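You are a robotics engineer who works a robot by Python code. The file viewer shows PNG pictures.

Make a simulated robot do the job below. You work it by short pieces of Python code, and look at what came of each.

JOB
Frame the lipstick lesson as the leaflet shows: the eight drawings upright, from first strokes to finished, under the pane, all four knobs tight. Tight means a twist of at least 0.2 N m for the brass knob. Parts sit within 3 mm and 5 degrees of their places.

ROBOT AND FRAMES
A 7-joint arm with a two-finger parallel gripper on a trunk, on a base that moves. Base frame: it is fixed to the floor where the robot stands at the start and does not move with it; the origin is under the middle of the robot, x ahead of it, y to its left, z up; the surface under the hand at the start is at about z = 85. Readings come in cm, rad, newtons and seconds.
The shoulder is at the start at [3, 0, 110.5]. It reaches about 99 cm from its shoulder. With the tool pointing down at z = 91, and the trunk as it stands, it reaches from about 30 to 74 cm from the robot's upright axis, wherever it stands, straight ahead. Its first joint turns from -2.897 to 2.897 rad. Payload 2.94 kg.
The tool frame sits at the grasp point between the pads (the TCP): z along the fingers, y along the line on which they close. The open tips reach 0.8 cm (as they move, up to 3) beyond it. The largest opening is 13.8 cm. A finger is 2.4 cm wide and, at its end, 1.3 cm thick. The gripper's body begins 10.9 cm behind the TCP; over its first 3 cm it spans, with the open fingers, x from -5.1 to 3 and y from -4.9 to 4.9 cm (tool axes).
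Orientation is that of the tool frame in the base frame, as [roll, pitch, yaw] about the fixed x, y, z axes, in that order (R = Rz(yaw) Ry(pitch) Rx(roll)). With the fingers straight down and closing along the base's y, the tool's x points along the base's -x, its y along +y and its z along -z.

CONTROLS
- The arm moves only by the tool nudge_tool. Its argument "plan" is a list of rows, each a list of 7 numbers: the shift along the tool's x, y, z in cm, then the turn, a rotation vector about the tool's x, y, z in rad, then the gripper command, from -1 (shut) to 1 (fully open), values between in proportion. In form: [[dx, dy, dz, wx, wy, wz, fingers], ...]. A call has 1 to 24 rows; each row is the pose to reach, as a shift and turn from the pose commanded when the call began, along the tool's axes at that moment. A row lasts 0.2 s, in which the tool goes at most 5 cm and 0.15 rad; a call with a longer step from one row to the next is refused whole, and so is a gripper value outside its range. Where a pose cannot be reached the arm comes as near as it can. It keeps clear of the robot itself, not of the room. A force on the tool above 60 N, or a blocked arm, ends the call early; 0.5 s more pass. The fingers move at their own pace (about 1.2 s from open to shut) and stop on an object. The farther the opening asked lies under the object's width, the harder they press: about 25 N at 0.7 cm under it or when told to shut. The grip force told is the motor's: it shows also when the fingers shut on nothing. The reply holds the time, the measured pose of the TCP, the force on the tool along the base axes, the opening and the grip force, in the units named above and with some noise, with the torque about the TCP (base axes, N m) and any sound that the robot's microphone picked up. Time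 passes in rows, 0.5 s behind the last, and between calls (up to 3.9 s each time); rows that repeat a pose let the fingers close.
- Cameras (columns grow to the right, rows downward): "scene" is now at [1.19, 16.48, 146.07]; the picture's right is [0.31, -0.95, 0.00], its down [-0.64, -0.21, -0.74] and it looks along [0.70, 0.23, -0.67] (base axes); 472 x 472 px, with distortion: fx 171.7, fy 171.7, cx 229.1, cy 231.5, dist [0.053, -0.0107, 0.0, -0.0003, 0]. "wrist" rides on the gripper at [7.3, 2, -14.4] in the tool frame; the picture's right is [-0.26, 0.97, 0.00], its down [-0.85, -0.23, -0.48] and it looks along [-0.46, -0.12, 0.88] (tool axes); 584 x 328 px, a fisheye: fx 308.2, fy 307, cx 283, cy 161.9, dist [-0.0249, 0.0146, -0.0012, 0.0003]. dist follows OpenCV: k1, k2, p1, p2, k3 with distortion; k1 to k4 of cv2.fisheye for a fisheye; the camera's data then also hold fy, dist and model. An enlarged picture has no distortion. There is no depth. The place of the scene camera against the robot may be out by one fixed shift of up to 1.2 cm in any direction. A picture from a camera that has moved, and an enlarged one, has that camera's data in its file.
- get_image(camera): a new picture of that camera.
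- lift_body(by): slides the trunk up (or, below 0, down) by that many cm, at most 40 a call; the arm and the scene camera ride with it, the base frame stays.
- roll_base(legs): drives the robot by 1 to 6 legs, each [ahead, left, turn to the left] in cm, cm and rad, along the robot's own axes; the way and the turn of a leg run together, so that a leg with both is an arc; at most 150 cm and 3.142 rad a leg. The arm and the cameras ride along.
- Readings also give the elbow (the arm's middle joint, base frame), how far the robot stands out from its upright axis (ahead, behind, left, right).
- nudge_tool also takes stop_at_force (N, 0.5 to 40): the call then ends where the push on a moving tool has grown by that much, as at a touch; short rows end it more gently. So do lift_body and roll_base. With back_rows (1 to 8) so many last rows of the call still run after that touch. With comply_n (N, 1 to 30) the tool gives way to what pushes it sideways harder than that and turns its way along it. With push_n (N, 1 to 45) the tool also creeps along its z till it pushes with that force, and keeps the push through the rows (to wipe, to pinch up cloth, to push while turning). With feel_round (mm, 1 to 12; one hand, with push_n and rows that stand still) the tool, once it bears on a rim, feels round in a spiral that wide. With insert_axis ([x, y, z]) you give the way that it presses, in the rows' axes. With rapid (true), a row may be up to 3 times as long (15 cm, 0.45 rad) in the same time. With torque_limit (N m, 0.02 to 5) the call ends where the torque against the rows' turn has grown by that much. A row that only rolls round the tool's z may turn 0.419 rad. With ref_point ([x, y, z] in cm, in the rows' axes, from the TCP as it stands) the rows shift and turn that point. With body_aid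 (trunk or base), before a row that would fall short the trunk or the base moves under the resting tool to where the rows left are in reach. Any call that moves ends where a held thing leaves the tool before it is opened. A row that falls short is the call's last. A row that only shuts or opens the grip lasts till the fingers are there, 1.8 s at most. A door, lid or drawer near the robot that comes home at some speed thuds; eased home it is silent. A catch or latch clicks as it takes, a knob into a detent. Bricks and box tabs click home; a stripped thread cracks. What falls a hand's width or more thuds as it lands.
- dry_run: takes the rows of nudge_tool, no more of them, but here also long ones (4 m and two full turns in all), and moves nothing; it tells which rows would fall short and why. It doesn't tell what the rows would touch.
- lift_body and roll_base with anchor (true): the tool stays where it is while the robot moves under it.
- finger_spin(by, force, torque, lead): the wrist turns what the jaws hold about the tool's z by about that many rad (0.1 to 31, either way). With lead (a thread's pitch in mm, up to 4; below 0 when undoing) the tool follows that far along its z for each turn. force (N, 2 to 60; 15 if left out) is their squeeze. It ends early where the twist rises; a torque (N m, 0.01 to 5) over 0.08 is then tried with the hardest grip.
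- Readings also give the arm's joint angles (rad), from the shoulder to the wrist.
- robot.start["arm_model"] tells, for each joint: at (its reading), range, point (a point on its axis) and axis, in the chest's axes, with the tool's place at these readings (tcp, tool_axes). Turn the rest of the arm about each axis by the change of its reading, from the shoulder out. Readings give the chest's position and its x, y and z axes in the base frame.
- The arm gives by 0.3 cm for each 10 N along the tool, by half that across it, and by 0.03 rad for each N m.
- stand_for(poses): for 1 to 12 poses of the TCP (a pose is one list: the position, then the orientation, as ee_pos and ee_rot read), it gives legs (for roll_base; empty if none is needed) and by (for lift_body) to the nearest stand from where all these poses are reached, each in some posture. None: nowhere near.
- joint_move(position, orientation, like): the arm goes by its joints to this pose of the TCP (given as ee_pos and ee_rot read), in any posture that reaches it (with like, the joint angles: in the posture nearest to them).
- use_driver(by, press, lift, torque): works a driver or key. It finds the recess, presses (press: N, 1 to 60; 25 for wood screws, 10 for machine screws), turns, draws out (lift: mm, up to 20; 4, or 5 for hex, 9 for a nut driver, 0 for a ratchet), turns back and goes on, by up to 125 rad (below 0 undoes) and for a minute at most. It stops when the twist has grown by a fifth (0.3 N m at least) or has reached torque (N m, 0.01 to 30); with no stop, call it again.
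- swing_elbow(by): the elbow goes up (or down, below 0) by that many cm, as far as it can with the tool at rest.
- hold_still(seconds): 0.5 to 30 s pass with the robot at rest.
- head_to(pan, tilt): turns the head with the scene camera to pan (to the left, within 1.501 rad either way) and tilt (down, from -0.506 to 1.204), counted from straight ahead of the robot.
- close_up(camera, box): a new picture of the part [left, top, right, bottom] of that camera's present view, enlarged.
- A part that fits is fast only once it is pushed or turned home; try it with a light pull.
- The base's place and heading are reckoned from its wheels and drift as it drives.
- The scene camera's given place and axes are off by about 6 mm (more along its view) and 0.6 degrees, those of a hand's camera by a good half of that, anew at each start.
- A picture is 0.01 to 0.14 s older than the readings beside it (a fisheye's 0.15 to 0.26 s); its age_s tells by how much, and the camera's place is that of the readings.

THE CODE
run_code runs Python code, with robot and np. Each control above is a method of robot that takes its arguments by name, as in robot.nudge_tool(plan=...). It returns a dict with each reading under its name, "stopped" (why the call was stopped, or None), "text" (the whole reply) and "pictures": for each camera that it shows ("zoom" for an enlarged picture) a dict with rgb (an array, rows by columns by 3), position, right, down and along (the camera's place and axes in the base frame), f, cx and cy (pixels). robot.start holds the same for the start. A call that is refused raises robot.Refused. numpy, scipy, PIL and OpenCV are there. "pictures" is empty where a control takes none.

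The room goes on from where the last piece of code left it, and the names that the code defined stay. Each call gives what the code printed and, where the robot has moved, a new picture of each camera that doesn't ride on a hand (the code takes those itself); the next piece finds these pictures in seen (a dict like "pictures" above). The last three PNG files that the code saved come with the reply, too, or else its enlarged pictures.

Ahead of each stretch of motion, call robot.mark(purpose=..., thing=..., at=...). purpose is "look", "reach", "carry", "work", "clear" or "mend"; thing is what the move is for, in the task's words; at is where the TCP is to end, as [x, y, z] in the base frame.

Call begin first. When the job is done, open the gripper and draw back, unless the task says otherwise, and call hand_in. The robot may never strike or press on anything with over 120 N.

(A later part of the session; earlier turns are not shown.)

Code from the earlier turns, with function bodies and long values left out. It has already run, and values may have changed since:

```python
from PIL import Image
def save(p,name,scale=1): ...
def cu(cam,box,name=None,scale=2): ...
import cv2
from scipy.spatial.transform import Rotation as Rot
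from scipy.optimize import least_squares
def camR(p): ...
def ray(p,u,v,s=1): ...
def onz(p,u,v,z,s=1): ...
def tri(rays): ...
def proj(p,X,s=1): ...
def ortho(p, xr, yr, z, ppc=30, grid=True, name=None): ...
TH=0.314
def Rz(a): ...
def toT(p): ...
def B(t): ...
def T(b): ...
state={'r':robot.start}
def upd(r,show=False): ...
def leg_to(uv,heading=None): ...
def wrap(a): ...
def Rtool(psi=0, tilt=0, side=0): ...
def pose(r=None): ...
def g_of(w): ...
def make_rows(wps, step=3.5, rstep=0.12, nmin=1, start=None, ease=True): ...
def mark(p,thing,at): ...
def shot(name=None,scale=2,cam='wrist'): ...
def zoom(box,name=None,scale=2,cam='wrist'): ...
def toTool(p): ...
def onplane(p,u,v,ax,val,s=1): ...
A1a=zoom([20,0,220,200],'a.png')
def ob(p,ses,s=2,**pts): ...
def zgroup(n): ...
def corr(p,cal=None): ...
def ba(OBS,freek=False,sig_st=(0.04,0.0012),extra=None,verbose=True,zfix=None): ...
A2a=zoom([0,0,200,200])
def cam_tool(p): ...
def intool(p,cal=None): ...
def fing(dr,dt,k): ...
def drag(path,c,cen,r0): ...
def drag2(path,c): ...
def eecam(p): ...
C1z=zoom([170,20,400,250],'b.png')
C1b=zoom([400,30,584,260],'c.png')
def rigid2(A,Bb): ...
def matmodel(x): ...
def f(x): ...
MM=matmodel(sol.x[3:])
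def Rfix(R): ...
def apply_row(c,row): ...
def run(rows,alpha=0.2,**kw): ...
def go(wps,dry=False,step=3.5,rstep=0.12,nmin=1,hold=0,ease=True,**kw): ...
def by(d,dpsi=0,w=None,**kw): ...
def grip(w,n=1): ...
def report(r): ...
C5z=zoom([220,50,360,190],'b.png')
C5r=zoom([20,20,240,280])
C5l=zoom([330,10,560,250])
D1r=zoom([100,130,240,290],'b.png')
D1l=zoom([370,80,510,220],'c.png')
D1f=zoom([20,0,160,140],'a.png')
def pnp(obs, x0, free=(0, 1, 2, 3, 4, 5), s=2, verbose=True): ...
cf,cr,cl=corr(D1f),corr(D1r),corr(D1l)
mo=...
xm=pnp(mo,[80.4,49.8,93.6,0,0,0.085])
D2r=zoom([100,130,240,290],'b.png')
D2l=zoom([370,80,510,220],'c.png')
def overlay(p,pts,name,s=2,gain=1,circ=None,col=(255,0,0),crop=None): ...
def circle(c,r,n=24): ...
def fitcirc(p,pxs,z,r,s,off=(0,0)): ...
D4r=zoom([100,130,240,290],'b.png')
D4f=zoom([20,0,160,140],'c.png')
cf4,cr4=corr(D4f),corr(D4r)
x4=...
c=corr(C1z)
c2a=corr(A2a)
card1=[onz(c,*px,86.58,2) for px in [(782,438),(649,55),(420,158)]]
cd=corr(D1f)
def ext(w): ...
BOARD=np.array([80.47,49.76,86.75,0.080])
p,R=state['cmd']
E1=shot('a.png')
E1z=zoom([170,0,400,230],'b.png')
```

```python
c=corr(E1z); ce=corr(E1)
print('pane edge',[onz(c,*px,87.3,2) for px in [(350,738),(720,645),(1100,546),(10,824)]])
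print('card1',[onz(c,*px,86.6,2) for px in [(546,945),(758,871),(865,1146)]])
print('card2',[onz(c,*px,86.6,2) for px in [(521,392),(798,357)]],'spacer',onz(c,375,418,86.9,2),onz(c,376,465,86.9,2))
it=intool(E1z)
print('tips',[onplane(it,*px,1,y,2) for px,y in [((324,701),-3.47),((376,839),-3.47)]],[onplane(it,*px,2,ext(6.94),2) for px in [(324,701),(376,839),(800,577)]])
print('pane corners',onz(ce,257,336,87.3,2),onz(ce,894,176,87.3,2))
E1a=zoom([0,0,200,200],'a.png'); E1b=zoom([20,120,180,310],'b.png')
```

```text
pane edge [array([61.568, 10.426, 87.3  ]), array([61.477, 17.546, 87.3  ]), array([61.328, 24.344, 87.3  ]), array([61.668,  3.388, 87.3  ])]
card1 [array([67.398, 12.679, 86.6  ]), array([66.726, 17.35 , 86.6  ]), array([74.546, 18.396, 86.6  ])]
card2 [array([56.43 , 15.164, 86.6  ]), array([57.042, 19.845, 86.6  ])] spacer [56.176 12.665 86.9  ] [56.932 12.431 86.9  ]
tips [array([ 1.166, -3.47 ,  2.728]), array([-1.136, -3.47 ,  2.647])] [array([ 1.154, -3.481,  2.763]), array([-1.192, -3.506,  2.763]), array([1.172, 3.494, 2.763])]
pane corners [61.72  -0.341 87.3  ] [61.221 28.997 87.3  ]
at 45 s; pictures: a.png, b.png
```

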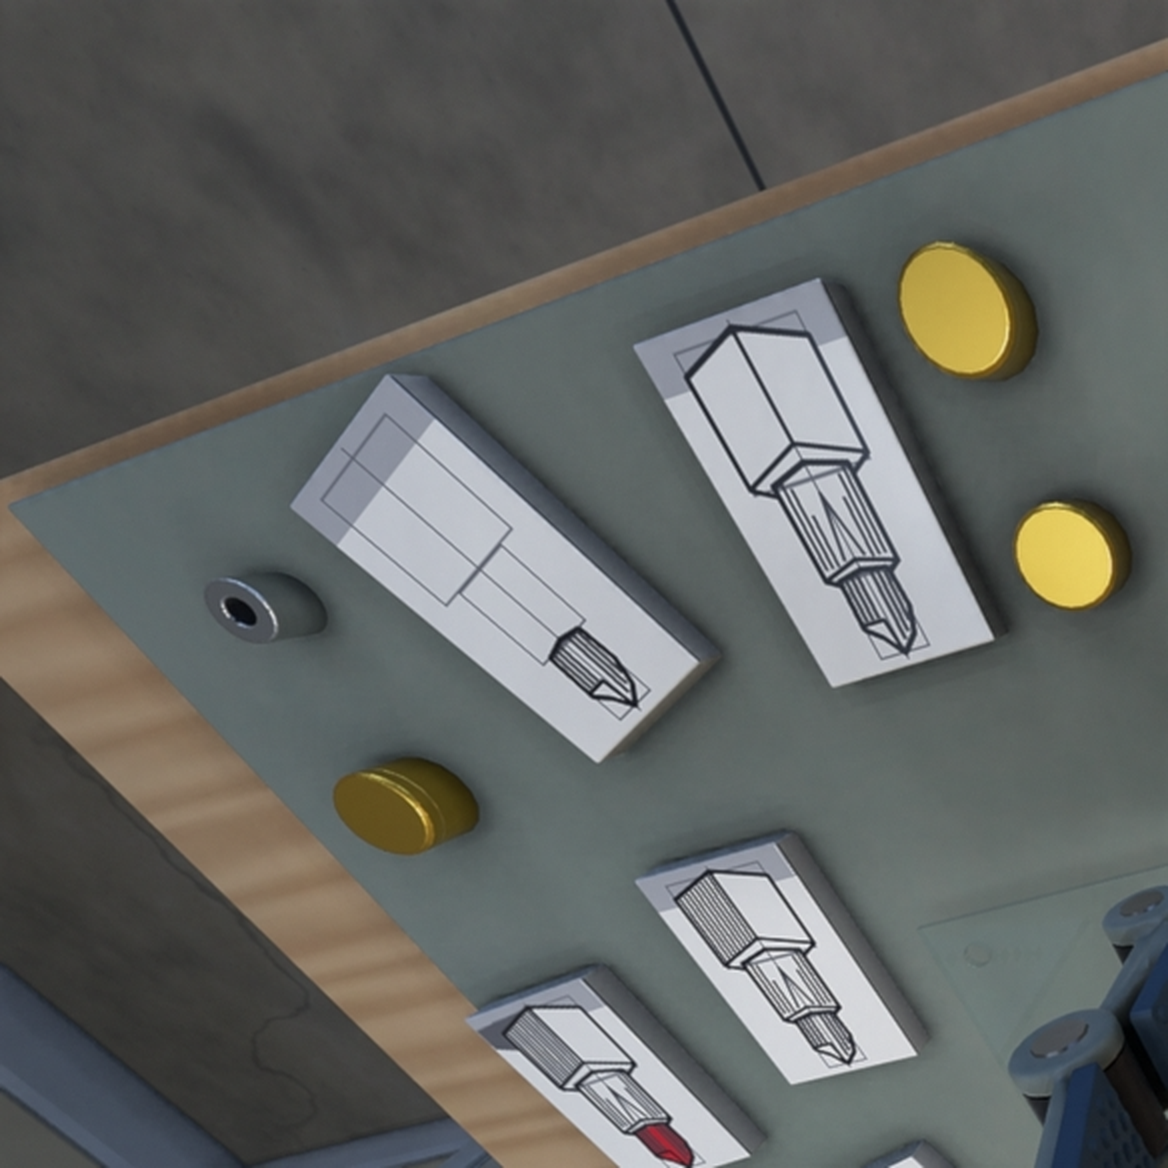

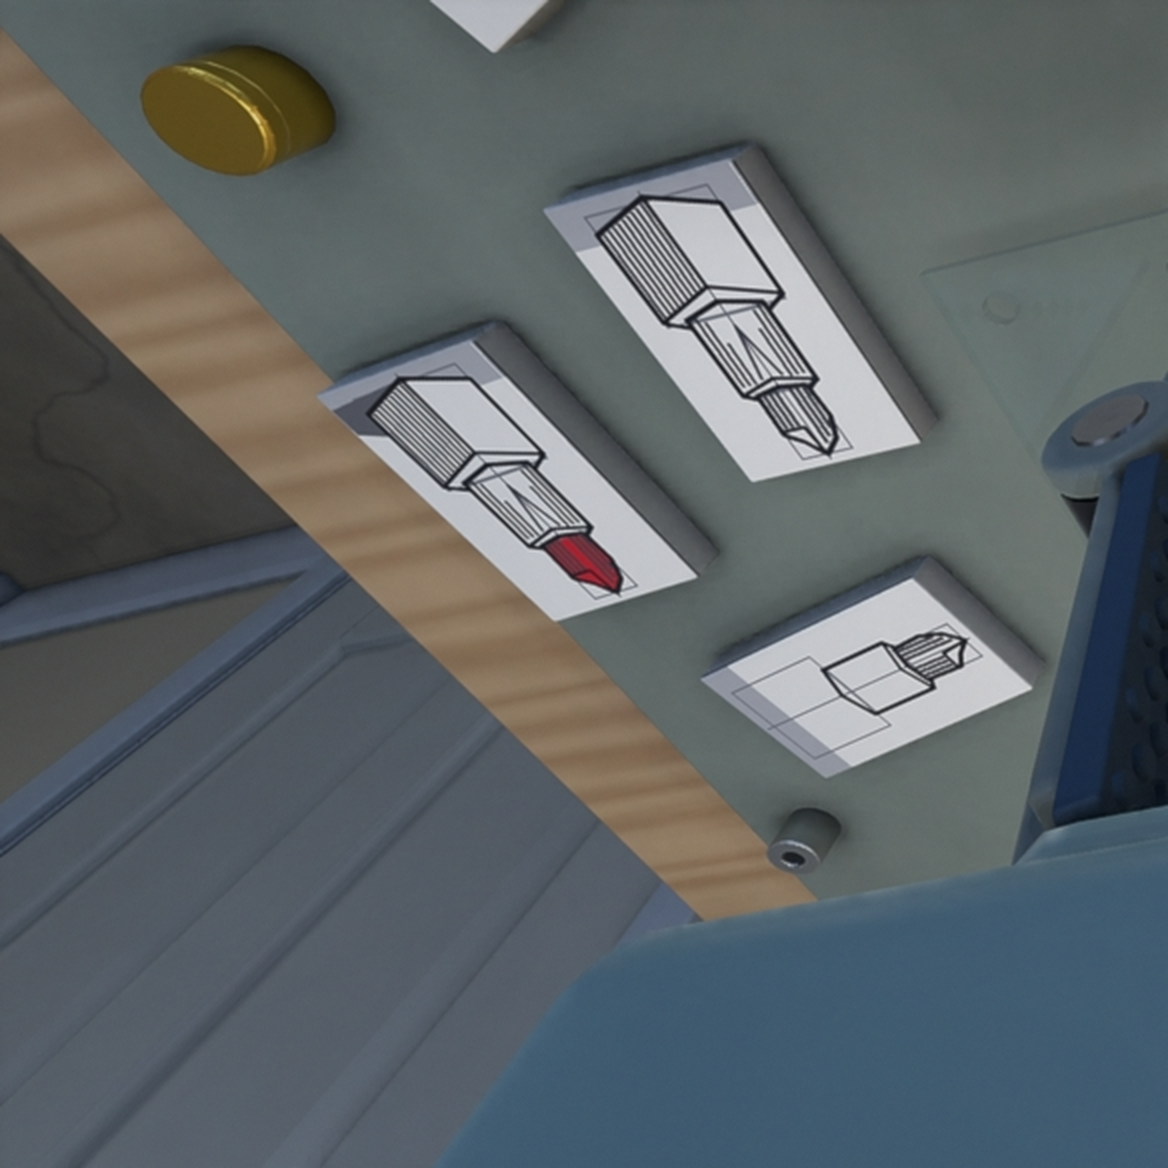

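```python
r=go([((59.5,15.1,90.5),Rtool(0.012)),((59.8,15.1,89.05),None)],step=2)
mark('work','pane',(68.3,15.1,89.05))
r=go([((68.35,15.15,89.05),Rtool(0.012))],step=0.6,stop_at_force=8)
E2=shot('a.png'); E2z=zoom([190,40,400,250],'b.png')
```

```text
t 45.9 T [59.84 15.16 89.11] psi 0.0146 z [-0.003 -0.004 -1.   ] F [-0.3 -0.4 -0.1] M [ 0.03 -0.02 -0.01] open 6.94 gf 0.0 ch 110.35 q [0.33, 0.43, -0.16, 2.06, 0.1, 0.66, -0.56] 
t 49.8 T [68.43 15.23 89.22] psi 0.0146 z [-0.003 -0.004 -1.   ] F [-2.2  0.6  0.3] M [0.   0.04 0.03] open 6.94 gf 0.1 ch 110.35 q [0.28, 0.59, -0.14, 1.77, 0.1, 0.79, -0.48]
at 50 s; pictures: scene, a.png, b.png
```

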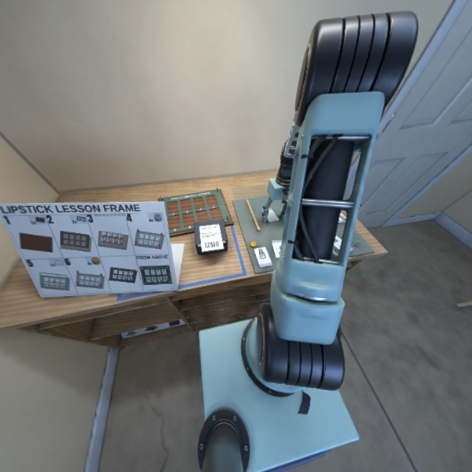

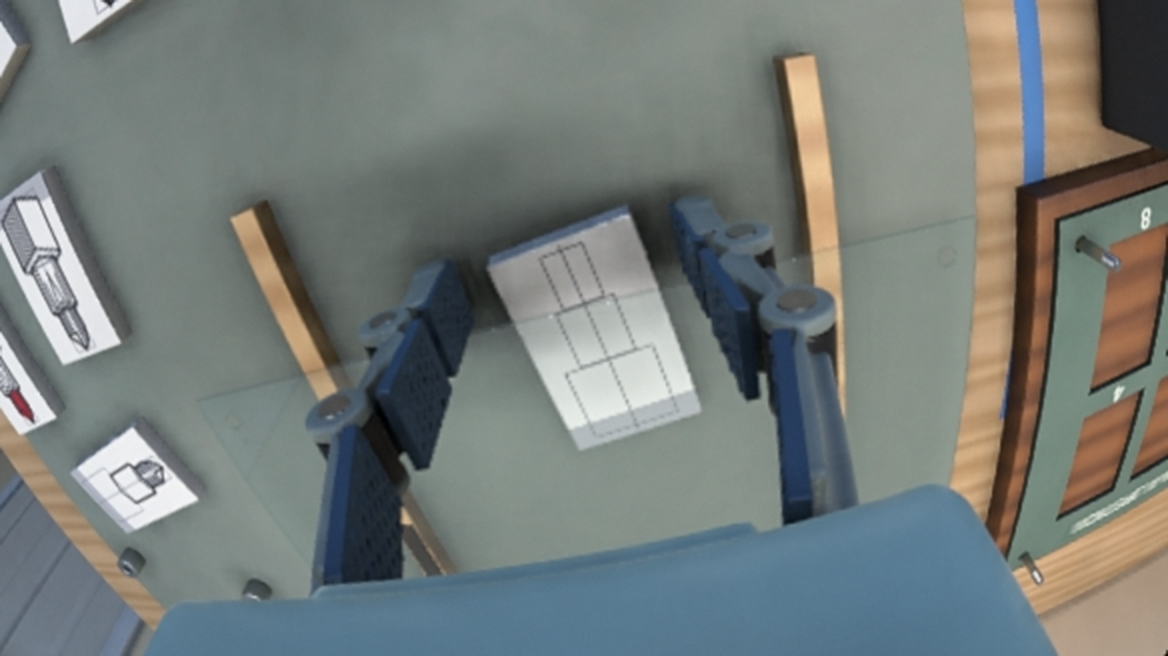

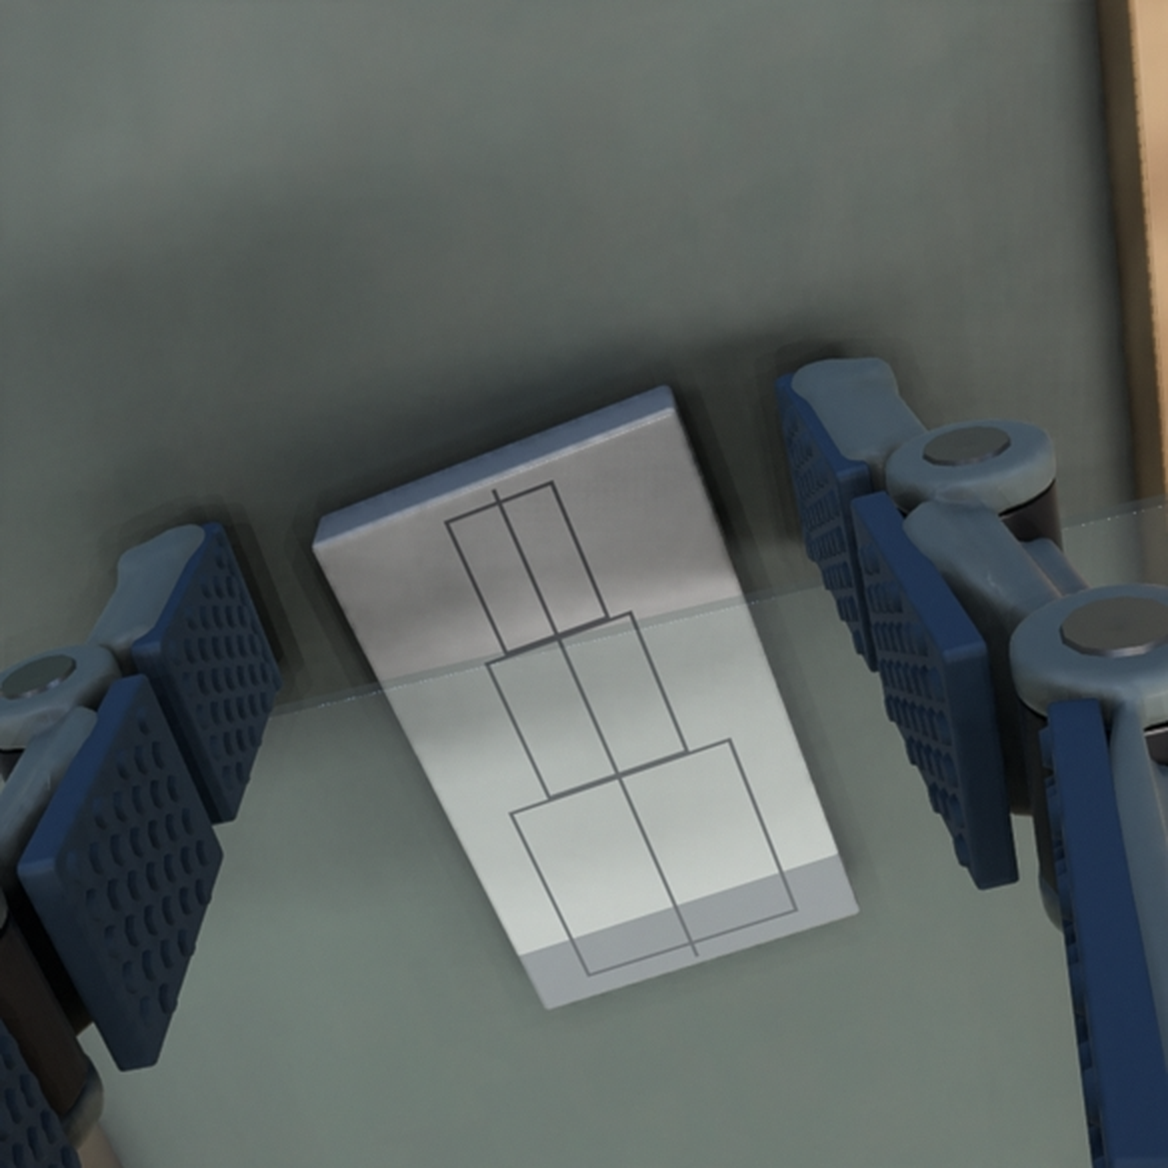

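```python
CL,CW,CT=7.89,4.72,1.0
def cardpts(L=None,W=None):
    L=L or CL;W=W or CW
    return dict(TL=np.array([L/2,W/2,0]),TR=np.array([L/2,-W/2,0]),BL=np.array([-L/2,W/2,0]),BR=np.array([-L/2,-W/2,0]))
CP=cardpts(); c=corr(E2z)
x=pnp([(c,CP['TL'],(312,546)),(c,CP['TR'],(677,410)),(c,CP['BR'],(859,912)),(c,CP['BL'],(548,1009))],[71,15.5,86.6,0,0,np.pi+0.13],free=(0,1,2,5))
print(cam_tool(E2z)[0])
for h in (0.8,0.9,1.0): print(h,proj(c,Rz(x[5])@CP['TL']+x[:3]-[0,0,h],2),proj(c,Rz(x[5])@CP['TR']+x[:3]-[0,0,h],2))
print('pane edge',onz(c,395,688,87.3,2),onz(c,1100,516,87.3,2))
ce=corr(E2); print('strip',onz(ce,231,220,87,2),onz(ce,255,206,87,2),onz(ce,785,57,87,2),onz(ce,815,54,87,2), 'pane',onz(ce,197,402,87.3,2),onz(ce,974,217,87.3,2))
```

```text
pose [71.273 15.499 86.607] [0.0, 0.0, 3.2728] res [ 2.   0.4 -1.5 -1.1  0.8  0.5 -1.3  0.4]
[68.345 15.068 89.102]
0.8 [[321.447 521.729]] [[669.821 388.315]]
0.9 [[322.342 518.774]] [[669.139 385.844]]
1.0 [[323.229 515.844]] [[668.463 383.396]]
pane edge [69.48  13.203 87.3  ] [69.321 21.86  87.3  ]
strip [63.513  4.929 87.   ] [63.369  6.035 87.   ] [63.175 22.683 87.   ] [63.217 23.625 87.   ] pane [69.607 -0.341 87.3  ] [69.214 28.862 87.3  ]
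at 50 s; pictures: none, as the robot has not moved
```

```python
mark('reach','drawing 1',(68.2,15.1,89.05))
r=by((-0.15,0,-0.03),w=5.8)
r=grip(4.0)
mark('carry','drawing 1',(61.7,15.1,89.2))
p,R=state['cmd']
r=go([(p+[-0.6,0,0.12],R),(p+[-6.6,0,0.15],R)],step=1.0,stop_at_force=6)
E3z=zoom([190,40,400,250],'b.png')
```

```text
t 50.4 T [68.29 15.23 88.94] psi 0.0146 z [-0.003 -0.004 -1.   ] F [1.1 0.4 0.2] M [ 0.02  0.02 -0.02] open 5.78 gf 0.1 ch 110.35 q [0.28, 0.59, -0.14, 1.78, 0.1, 0.79, -0.48] 
t 52.0 T [68.31 15.23 89.07] psi 0.0146 z [-0.003 -0.004 -1.   ] F [ 0.7  0.2 -0.7] M [0. 0. 0.] open 4.8 gf 24.0 ch 110.35 q [0.28, 0.59, -0.14, 1.78, 0.1, 0.78, -0.48] 
   > mean force: [-0.06, 0.13, 0.2]
t 55.2 T [61.8  15.05 89.22] psi 0.0146 z [-0.003 -0.004 -1.   ] F [ 0.1  0.3 -0.7] M [0.02 0.03 0.01] open 4.8 gf 24.7 ch 110.35 q [0.32, 0.46, -0.15, 2.0, 0.1, 0.69, -0.54]
at 55 s; pictures: scene, b.png
```

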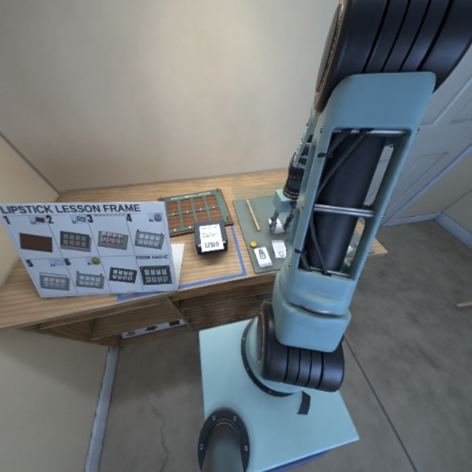

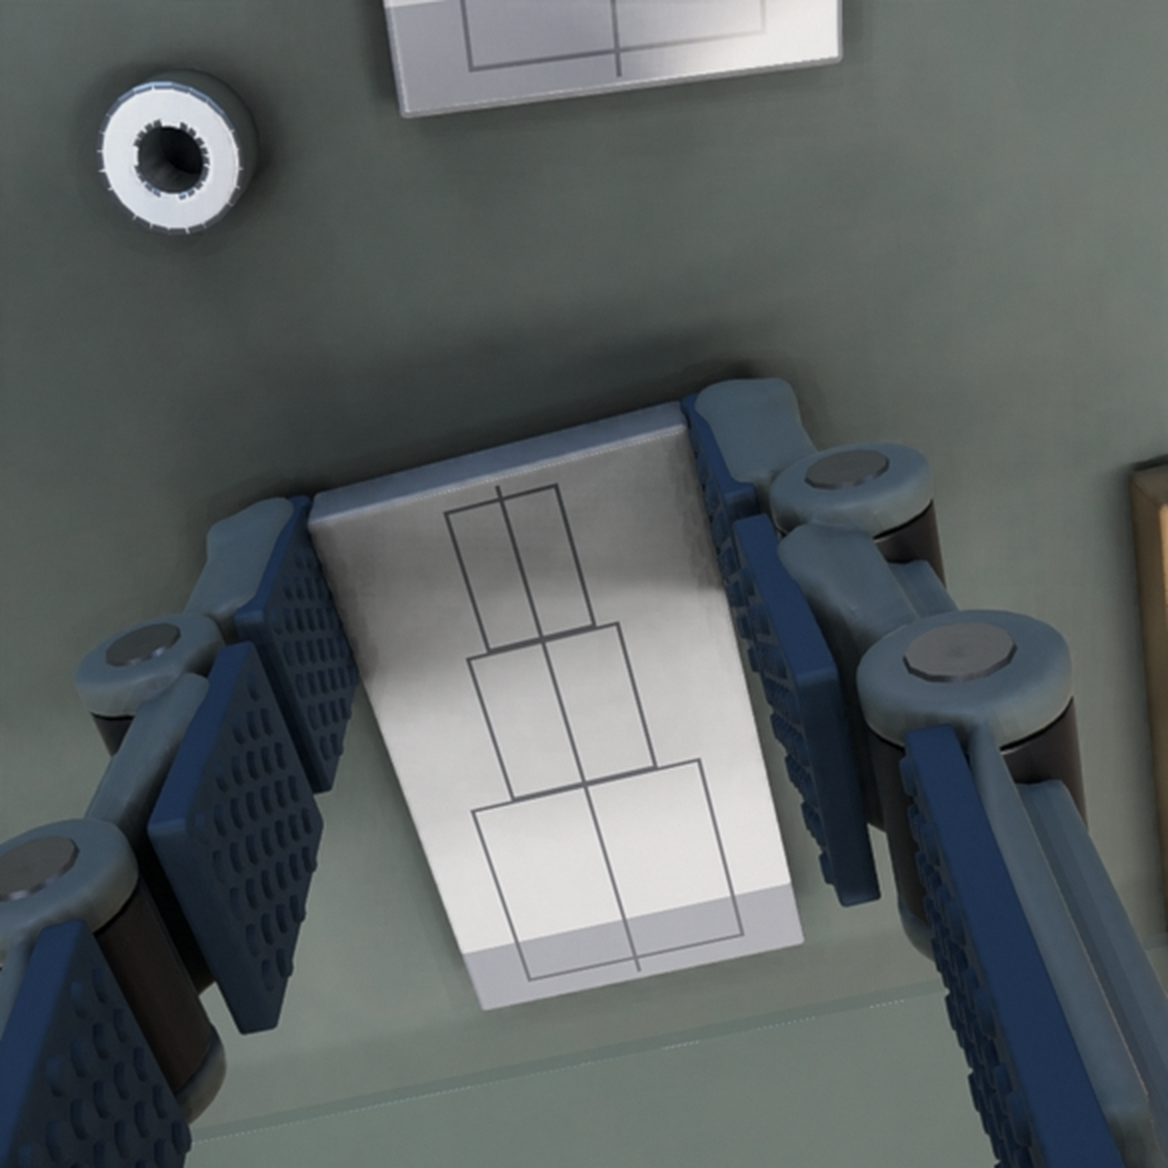

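```python
from scipy.ndimage import map_coordinates, gaussian_filter1d
def Rx6(x): return Rot.from_rotvec([x[3],x[4],0]).as_matrix()@Rz(x[5])
def rect_samples(u0,u1,v0,v1,inward,ds=0.25,m=0.3):
    # points on the rectangle's edges with the direction from the known face outwards
    P=[];N=[];E=[]
    for e,(a,b,n) in enumerate([((u0,v0),(u0,v1),(-1,0)),((u1,v0),(u1,v1),(1,0)),((u0,v0),(u1,v0),(0,-1)),((u0,v1),(u1,v1),(0,1))]):
        a=np.array(a);b=np.array(b);L=np.linalg.norm(b-a)
        for t in np.arange(m,L-m+1e-6,ds):
            P.append(list(a+(b-a)*t/L)+[0]);N.append([n[0]*(-1 if inward else 1),n[1]*(-1 if inward else 1),0]);E.append(e)
    return np.array(P),np.array(N,float),np.array(E)
def win_rect(i):
    a=MM['w%dFR'%i];b=MM['w%dBL'%i]; return a[0],b[0],a[1],b[1]
def mat_samples(wins=range(1,9),outer=True):
    L=[rect_samples(*win_rect(i),True) for i in wins]
    if outer: L.append(rect_samples(-MO[0],MO[0],-MO[1],MO[1],False,0.4))
    return np.vstack([l[0] for l in L]),np.vstack([l[1] for l in L]),np.concatenate([l[2]+(4 if (outer and k==len(L)-1) else 0) for k,l in enumerate(L)])
MO=[11.42,14.89]
is_mat=lambda c:(c[:,1]>c[:,0]*1.1)&(c[:,1]>c[:,2]*1.0)&(c[:,1]>25)
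is_card=lambda c:(c.min(1)>70)&(c.max(1)<c.min(1)*1.25)
def find_edges(p,W,Nw,rng,test,frac=0.35):
    n=41; ts=np.linspace(-rng,rng,n); img=p['rgb'].astype(np.float32); H,Wd=img.shape[:2]
    Q=W[:,None,:]+ts[None,:,None]*Nw[:,None,:]
    uv=proj(p,Q.reshape(-1,3)).reshape(len(W),n,2)
    ok=(uv[...,0].min(1)>2)&(uv[...,0].max(1)<Wd-3)&(uv[...,1].min(1)>2)&(uv[...,1].max(1)<H-3)&(((W-p['position'])@p['along'])>3)
    col=np.stack([map_coordinates(img[...,k],[uv[...,1],uv[...,0]],order=1) for k in range(3)],-1)
    pxs=np.linalg.norm(uv[:,-1]-uv[:,0],axis=1)/(n-1); sig=max(0.6/np.median(pxs[ok]) if ok.any() else 1,0.7)
    g=np.linalg.norm(gaussian_filter1d(col,sig,axis=1,order=1,mode='nearest'),axis=2)/pxs[:,None]
    ok&=test(col[:,:3].mean(1))
    out=np.full(len(W),np.nan)
    for i in np.where(ok)[0]:
        gi=g[i]; th=max(frac*gi.max(),3.5)
        pk=[j for j in range(2,n-2) if gi[j]>=th and gi[j]>=gi[j-1] and gi[j]>gi[j+1]]
        if pk:
            j=pk[0]; d=0.5*(gi[j-1]-gi[j+1])/(gi[j-1]-2*gi[j]+gi[j+1]); out[i]=ts[j]+d*(ts[1]-ts[0])
    return out
def edgefit(pics,S,x0,test,free=(0,1,2,5),rngs=(0.3,0.2,0.12),prior=None,draw=None,frac=0.35,verbose=True):
    P,N,E=S; x=np.array(x0,float); free=list(free)
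    for rng in rngs:
        R=Rx6(x); W=P@R.T+x[:3]; Nw=N@R.T; O=[];Dd=[];I=[];K=[]
        for k,p in enumerate(pics):
            t=find_edges(p,W,Nw,rng,test,frac); m=np.isfinite(t)
            Q=W[m]+t[m,None]*Nw[m]; O.append(np.tile(p['position'],(m.sum(),1))); Dd.append(Q-p['position']); I.append(np.where(m)[0]); K.append(np.full(m.sum(),k))
        O=np.vstack(O);Dd=np.vstack(Dd);I=np.concatenate(I);K=np.concatenate(K)
        def f(y,raw=False):
            z=x.copy(); z[free]=y; R=Rx6(z); o=(O-z[:3])@R; d=Dd@R
            Q=o-d*((o[:,2]-P[I,2])/d[:,2])[:,None]; e=((Q-P[I])*N[I]).sum(1)
            if raw: return e
            return np.r_[e,[(z[k]-v)/s*0.02 for k,(v,s) in (prior or {}).items()]]
        sol=least_squares(f,x[free],loss='cauchy',f_scale=max(0.015,rng/8),x_scale=[1 if k<3 else 0.1 for k in free]); e=f(sol.x,True); x[free]=sol.x
    inl=np.abs(e)<0.05
    if verbose: print('fit',x[:3].round(3),np.round(x[3:],4).tolist(),'n',inl.sum(),'/',len(e),'edges',{int(k):(int(((E[I]==k)&inl).sum()),round(float(np.median(e[(E[I]==k)&(np.abs(e)<0.1)])),3)) for k in np.unique(E[I][inl])})
    if draw is not None:
        for k,p in enumerate(pics): draw.append((k,(O+Dd)[(K==k)&inl],(O+Dd)[(K==k)&~inl]))
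    return x
def show(pics,draw,name,s=2,extra=None,gain=1.2):
    ims=[]
    for k,p in enumerate(pics):
        im=np.clip(np.array(Image.fromarray(p['rgb']).resize((p['rgb'].shape[1]*s,p['rgb'].shape[0]*s),Image.BICUBIC))*float(gain),0,255).astype(np.uint8).copy()
        L=[(a,(0,255,0)) for kk,a,b in draw if kk==k]+[(b,(255,0,0)) for kk,a,b in draw if kk==k]+[(X,(255,255,0)) for X in (extra or [])]
        for X,col in L:
            if len(X):
                for u,v in proj(p,X,s):
                    if abs(u)<1e4 and abs(v)<1e4: cv2.circle(im,(int(round(u*16)),int(round(v*16))),int(12*s),col,-1,cv2.LINE_AA,4)
        ims.append(im)
    Image.fromarray(np.hstack(ims)).save(name)
dr=[]; pics=[corr(D1f),corr(D1r),corr(D1l)]
xx=edgefit(pics,mat_samples(),xm,is_mat,free=range(6),draw=dr); show(pics,dr,'a.png',1)
pics=[corr(C5r),corr(C5l),corr(C5z)]; xx=edgefit(pics,mat_samples(),[70.7,14.6,90.1,0,0,0.012],is_mat,free=range(6))
pics=[corr(D4f),corr(D4r)]; xx=edgefit(pics,mat_samples(),x4,is_mat,free=range(6))
CS=rect_samples(-CL/2,CL/2,-CW/2,CW/2,False,0.15)
dr=[]; pics=[corr(E2z)]; xx=edgefit(pics,CS,x,is_card,draw=dr,frac=0.25)
dr=[]; pics=[intool(E3z)]
```

```text
fit [80.413 49.731 93.622] [0.0014, -0.0006, 0.0873] n 502 / 502 edges {0: (76, -0.011), 1: (55, -0.003), 2: (125, -0.002), 3: (101, -0.03), 4: (30, -0.005), 5: (32, 0.005), 6: (57, 0.011), 7: (26, 0.007)}
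fit [70.519 14.467 89.897] [-0.0022, 0.0013, 0.0108] n 707 / 745 edges {0: (98, -0.015), 1: (124, -0.013), 2: (163, -0.013), 3: (186, -0.005), 4: (7, -0.02), 5: (33, 0.007), 6: (55, 0.009), 7: (41, 0.015)}
fit [80.436 49.767 86.689] [-0.0087, -0.0006, 0.0801] n 329 / 329 edges {0: (57, -0.016), 1: (33, -0.02), 2: (95, -0.002), 3: (52, -0.006), 4: (30, -0.008), 5: (8, -0.014), 6: (54, 0.0)}
fit [71.208 15.486 86.69 ] [0.0, 0.0, 3.275] n 133 / 154 edges {0: (28, -0.002), 1: (7, -0.096), 2: (49, 0.001), 3: (49, 0.002)}
at 55 s; pictures: a.png
```

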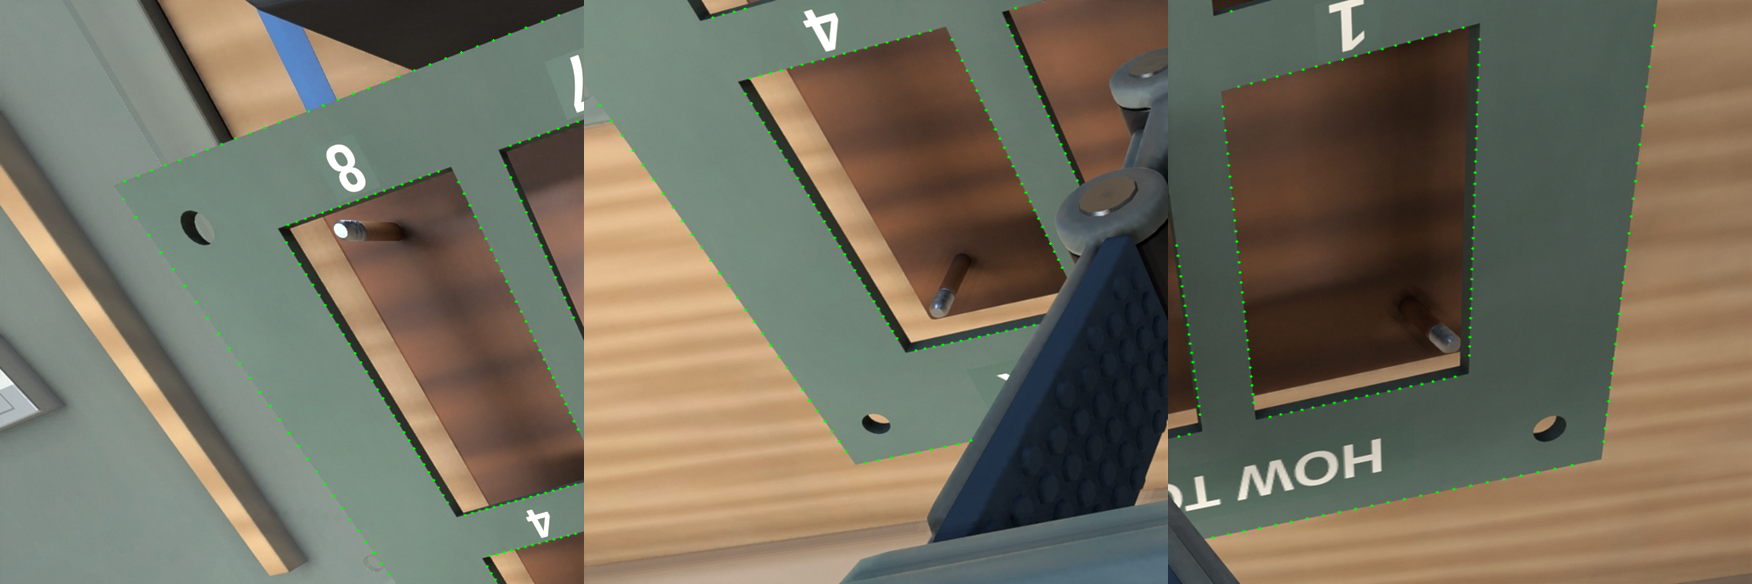

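```python
def find_edges(p,W,Nw,rng,test,frac=0.35):
    n=41; ts=np.linspace(-rng,rng,n); img=p['rgb'].astype(np.float32); H,Wd=img.shape[:2]
    Q=W[:,None,:]+ts[None,:,None]*Nw[:,None,:]
    uv=proj(p,Q.reshape(-1,3)).reshape(len(W),n,2)
    ok=(uv[...,0].min(1)>2)&(uv[...,0].max(1)<Wd-3)&(uv[...,1].min(1)>2)&(uv[...,1].max(1)<H-3)&(((W-p['position'])@p['along'])>3)
    col=np.stack([map_coordinates(img[...,k],[uv[...,1],uv[...,0]],order=1) for k in range(3)],-1)
    pxs=np.linalg.norm(uv[:,-1]-uv[:,0],axis=1)/(n-1); sig=max(0.6/np.median(pxs[ok]) if ok.any() else 1,0.7)
    G=gaussian_filter1d(col,sig,axis=1,order=1,mode='nearest')/pxs[:,None,None]
    g=np.clip(-G.mean(2),0,None)*1.7 if test is is_card else np.linalg.norm(G,axis=2)
    ok&=test(col[:,:3].mean(1))
    out=np.full(len(W),np.nan)
    for i in np.where(ok)[0]:
        gi=g[i]; th=max(frac*gi.max(),3.5)
        pk=[j for j in range(2,n-2) if gi[j]>=th and gi[j]>=gi[j-1] and gi[j]>gi[j+1]]
        if pk:
            j=pk[0]; d=0.5*(gi[j-1]-gi[j+1])/(gi[j-1]-2*gi[j]+gi[j+1]); out[i]=ts[j]+d*(ts[1]-ts[0])
    return out
SC=1.004
mp=np.array([10.156,13.658,4.865+0.024,6.176,-0.033-0.013,8.022+0.012,-9.566-0.013,-1.528+0.012])*SC; MM=matmodel(mp); MO=[11.42*SC,14.9*SC]; print(mp,MO)
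def flip(p):
    # tool frame turned so that z is up (x along the tool's -x)
    q=intool(p); M=np.diag([-1.,1,-1])
    for k in ('position','right','down','along'): q[k]=M@q[k]
    return q
xx=edgefit([flip(C5r),flip(C5l),flip(C5z)],mat_samples(),[-1.75,0,-2.7,0,0,0],is_mat,free=range(6))
xx=edgefit([flip(D1r),flip(D1l),flip(D1f)],mat_samples(),[-1.75,0,-2.7,0,0,0],is_mat,free=range(6))
CL,CW=7.95,4.76; CS=rect_samples(-CL/2,CL/2,-CW/2,CW/2,False,0.15)
xx=edgefit([corr(E2z)],CS,x,is_card,frac=0.3)
dr=[]; pics=[flip(E3z)]; xc=edgefit(pics,CS,[3.0,0,-2.45,0,0,np.pi],is_card,draw=dr,frac=0.3); show(pics,dr,'a.png')
def winpose(i,xb=None):
    xb=BOARD if xb is None else xb; u0,u1,v0,v1=win_rect(i)
    return xb[:3]+Rz(xb[-1])@np.array([(u0+u1)/2,(v0+v1)/2,0])
def tcp_for(xc,i,h,xb=None):
    # TCP and yaw that put the card's underside h above the mat's top, over window i
    xb=BOARD if xb is None else xb; psi=wrap(xb[-1]-xc[5])
    return winpose(i,xb)+[0,0,0.9+h]-Rz(psi)@xc[:3],psi
tg,psi=tcp_for(xc,1,0.7); psi%=2*np.pi; print(tg,psi)
p,R=state['cmd']
wps=[(p+[0,0,4],Rtool(0.15)),((68,26,97),Rtool(1.1)),((78,42,97.5),Rtool(2.2)),(tg+[-1,-2,3.5],Rtool(psi-0.15)),(tg,Rtool(psi))]
go(wps,dry=True,rstep=0.14,step=6)
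```

```text
[10.197 13.713  4.909  6.201 -0.046  8.066 -9.617 -1.522] [11.46568, 14.9596]
fit [-1.744 -0.018 -2.77 ] [-0.0021, -0.0018, 0.0016] n 736 / 752 edges {0: (97, -0.003), 1: (125, -0.001), 2: (176, -0.004), 3: (201, -0.002), 4: (7, -0.002), 5: (35, 0.014), 6: (55, 0.015), 7: (40, 0.024)}
fit [-1.744 -0.011 -2.766] [-0.0018, -0.002, 0.0008] n 509 / 510 edges {0: (76, -0.002), 1: (55, 0.003), 2: (127, -0.0), 3: (104, -0.007), 4: (31, -0.001), 5: (33, 0.016), 6: (57, 0.012), 7: (26, 0.015)}
fit [71.282 15.475 86.559] [0.0, 0.0, 3.2754] n 156 / 156 edges {0: (28, 0.001), 1: (28, 0.001), 2: (50, -0.001), 3: (50, -0.001)}
fit [ 2.903 -0.01  -2.426] [0.0, 0.0, 3.144] n 135 / 145 edges {0: (28, 0.005), 1: (28, 0.004), 2: (41, -0.003), 3: (38, -0.005)}
[86.619 59.567 90.776] 3.2192321628524296
24 would fall short: row 23, 24 (row 23: joint 7 at its end (1 is at the shoulder); short by 0.1 cm and 0.14 rad; another posture of the arm reaches the last pose; with body_aid the robot looks for a place from which the rows are in reach)
at 55 s; pictures: scene, a.png
```

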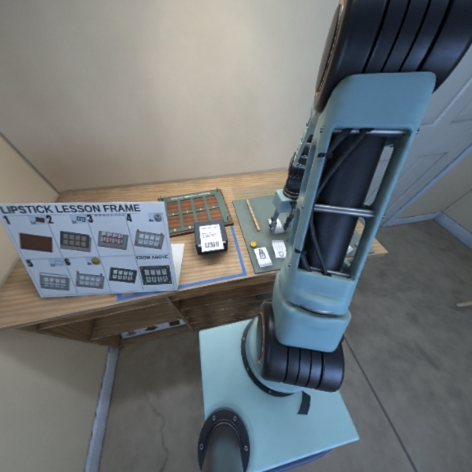

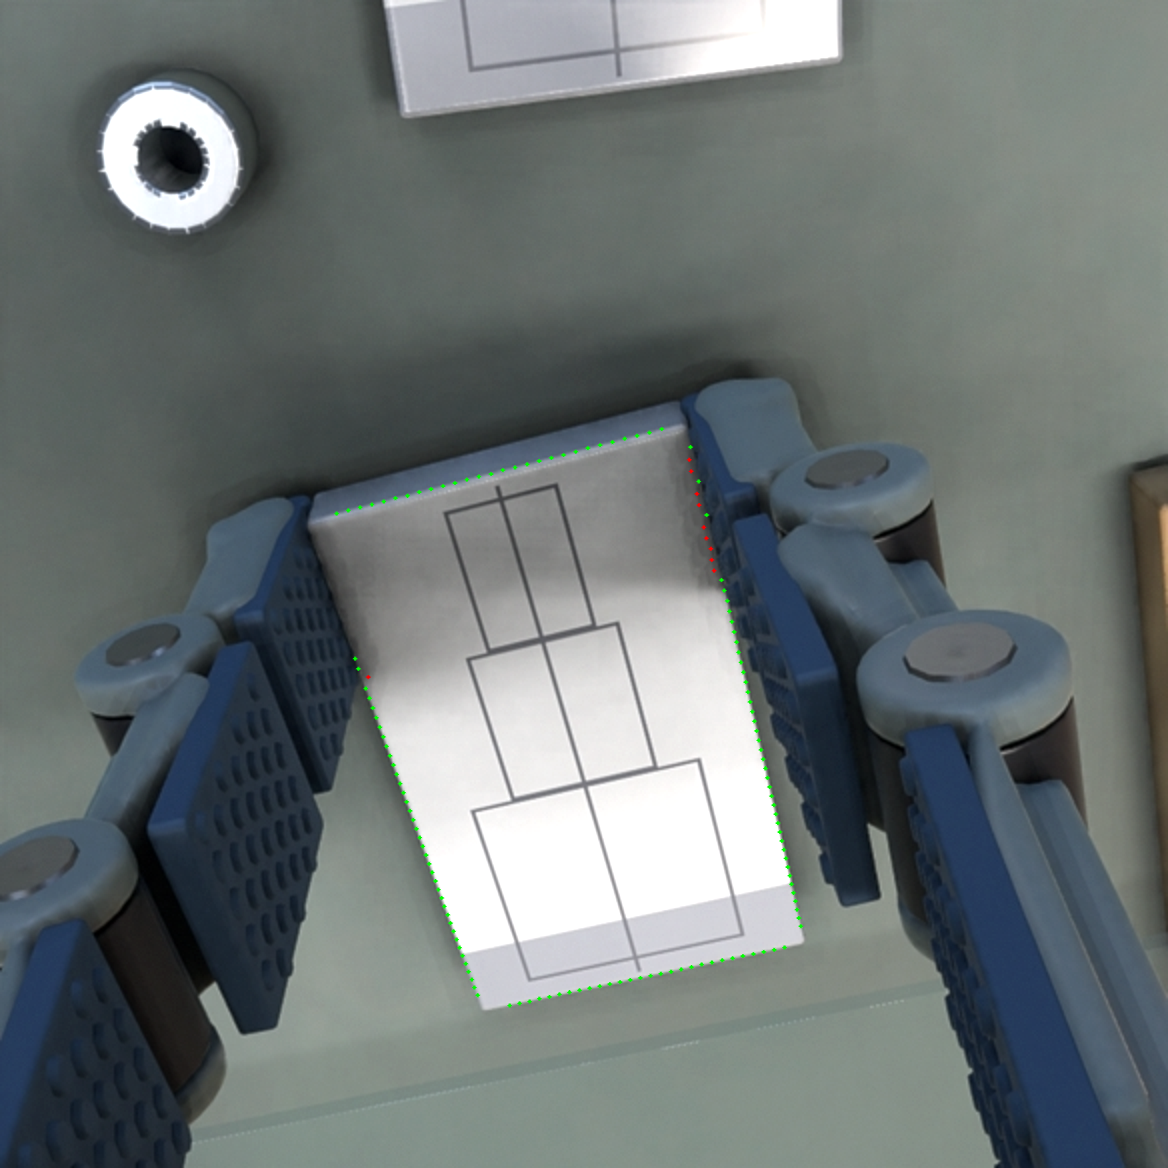

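```python
AM=robot.start['arm_model']; q0=np.array(AM['at']); QR=np.array(AM['range'])
def fk(q,full=False):
    Rm=np.eye(3);t=np.zeros(3);pts=[]
    for i in range(7):
        a=np.array(AM['axis'][i]);a=a/np.linalg.norm(a);c=np.array(AM['point'][i])
        pts.append(Rm@c+t)
        Ri=Rot.from_rotvec(a*(q[i]-q0[i])).as_matrix(); t=t+Rm@(c-Ri@c); Rm=Rm@Ri
    p=Rm@np.array(AM['tcp'])+t; R=Rm@np.array(AM['tool_axes']).T
    return (p,R,np.array(pts)) if full else (p,R)
def chest(r=None):
    r=r or state['r']; return T(r['chest position']),Rz(-TH)@np.array(r['chest axes']).T
def fkT(q,ch=None):
    c,C=ch or chest(); p,R,pts=fk(q,True); return C@p+c,C@R,pts@C.T+c
def ik(p,R,qs,q3=None,ch=None):
    def f(q):
        a,Ra,_=fkT(q,ch); return np.r_[a-p,30*Rot.from_matrix(Rfix(Ra).T@R).as_rotvec(),[0 if q3 is None else 10*(q[2]-q3)],0.02*(q-qs)]
    s=least_squares(f,qs); return s.x,np.abs(s.fun[:6]).max()
qn=np.array(state['r']['joint angles']); print(fkT(qn)[0],pose()[0])
for q3 in (-0.6,-0.3,-0.15,0,0.15,0.3,0.6,0.9):
    q,e=ik(tg,Rtool(psi),np.array([-0.37,1.1,0,0.6,0,1.4,-2.86]),q3); print(q.round(2),round(e,3),fkT(q)[2][3].round(1))
for ps in (2.8,2.95,3.05,3.15,3.22):
    print(ps,end=' '); go([(p+[0,0,4],Rtool(0.15)),((68,26,97),Rtool(1.1)),((78,42,97.5),Rtool(2.2)),(tg+[-1,-2,3.5],Rtool(ps-0.15)),(tg,Rtool(ps))],dry=True,rstep=0.3,step=10)
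```

```text
[61.666 15.047 89.   ] [61.799 15.048 89.22 ]
[-0.53  1.22 -0.6   0.59  0.57  1.43 -3.  ] 0.0 [ 52.9  50.  120.1]
[-0.46  1.18 -0.3   0.59  0.28  1.39 -2.92] 0.0 [ 53.4  48.3 120.9]
[-0.41  1.18 -0.15  0.59  0.14  1.39 -2.88] 0.0 [ 53.8  47.4 121.1]
[-0.37  1.17 -0.    0.59 -0.    1.38 -2.84] 0.0 [ 54.1  46.5 121.1]
[-0.33  1.18  0.15  0.59 -0.14  1.39 -2.8 ] 0.0 [ 54.5  45.6 121.1]
[-0.29  1.18  0.3   0.59 -0.28  1.39 -2.75] 0.0 [ 54.9  44.7 120.9]
[-0.21  1.22  0.6   0.59 -0.57  1.43 -2.68] 0.0 [ 55.6  43.1 120.1]
[-0.14  1.28  0.9   0.59 -0.85  1.48 -2.61] 0.0 [ 56.3  41.7 118.8]
2.8 11 every row is in reach
2.95 11 every row is in reach
3.05 12 every row is in reach
3.15 12 every row is in reach
3.22 12 would fall short: row 12 (row 12: joint 7 at its end (1 is at the shoulder); short by 0.1 cm and 0.14 rad; another posture of the arm reaches the last pose; with body_aid the robot looks for a place from which the rows are in reach)
at 55 s; pictures: scene
```

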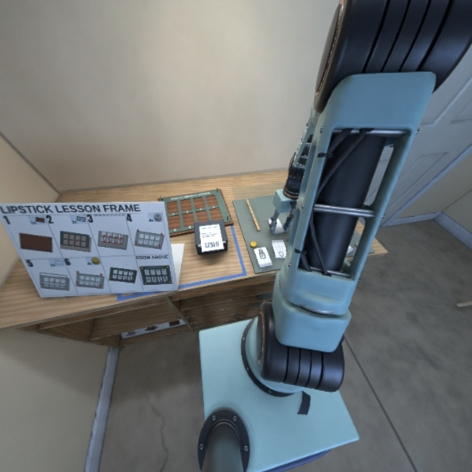

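```python
_mr=make_rows
def make_rows(*a,**k):
    rows=_mr(*a,**k); prev=np.zeros(3)
    for r_ in rows:
        w=np.array(r_[3:6]); n=np.linalg.norm(w)
        if n>1e-6:
            w2=w/n*(n-2*np.pi)
            if np.linalg.norm(w2-prev)<np.linalg.norm(w-prev): w=w2
        r_[3:6]=[float(v) for v in w]; prev=w
    return rows
p,R=state['cmd']
wps=[(p+[0,0,3.5],Rtool(0.13)),((66,23,97),Rtool(0.9)),((77,41,97.5),Rtool(2.0)),(tg+[-1,-2,3.2],Rtool(psi-0.2)),(tg,Rtool(psi))]
d=go(wps,dry=True,rstep=0.145,step=4)
if 'every row is in reach' in d['text']:
    mark('carry','drawing 1',tg-[0,0,1])
    r=go(wps,rstep=0.145,step=4)
    r=upd(robot.hold_still(seconds=0.5))
    F1=shot('a.png'); F1z=zoom([170,20,420,270],'b.png')
```

```text
24 every row is in reach
t 60.5 T [86.76 59.48 90.97] psi -3.0626 z [ 0.002  0.005 -1.   ] F [-0.3 -0.7 -0.1] M [-0.   -0.01 -0.01] open 4.8 gf 24.2 ch 110.35 q [-0.22, 1.2, 0.52, 0.61, -0.49, 1.4, -2.7]
at 61 s; pictures: scene, a.png, b.png
```

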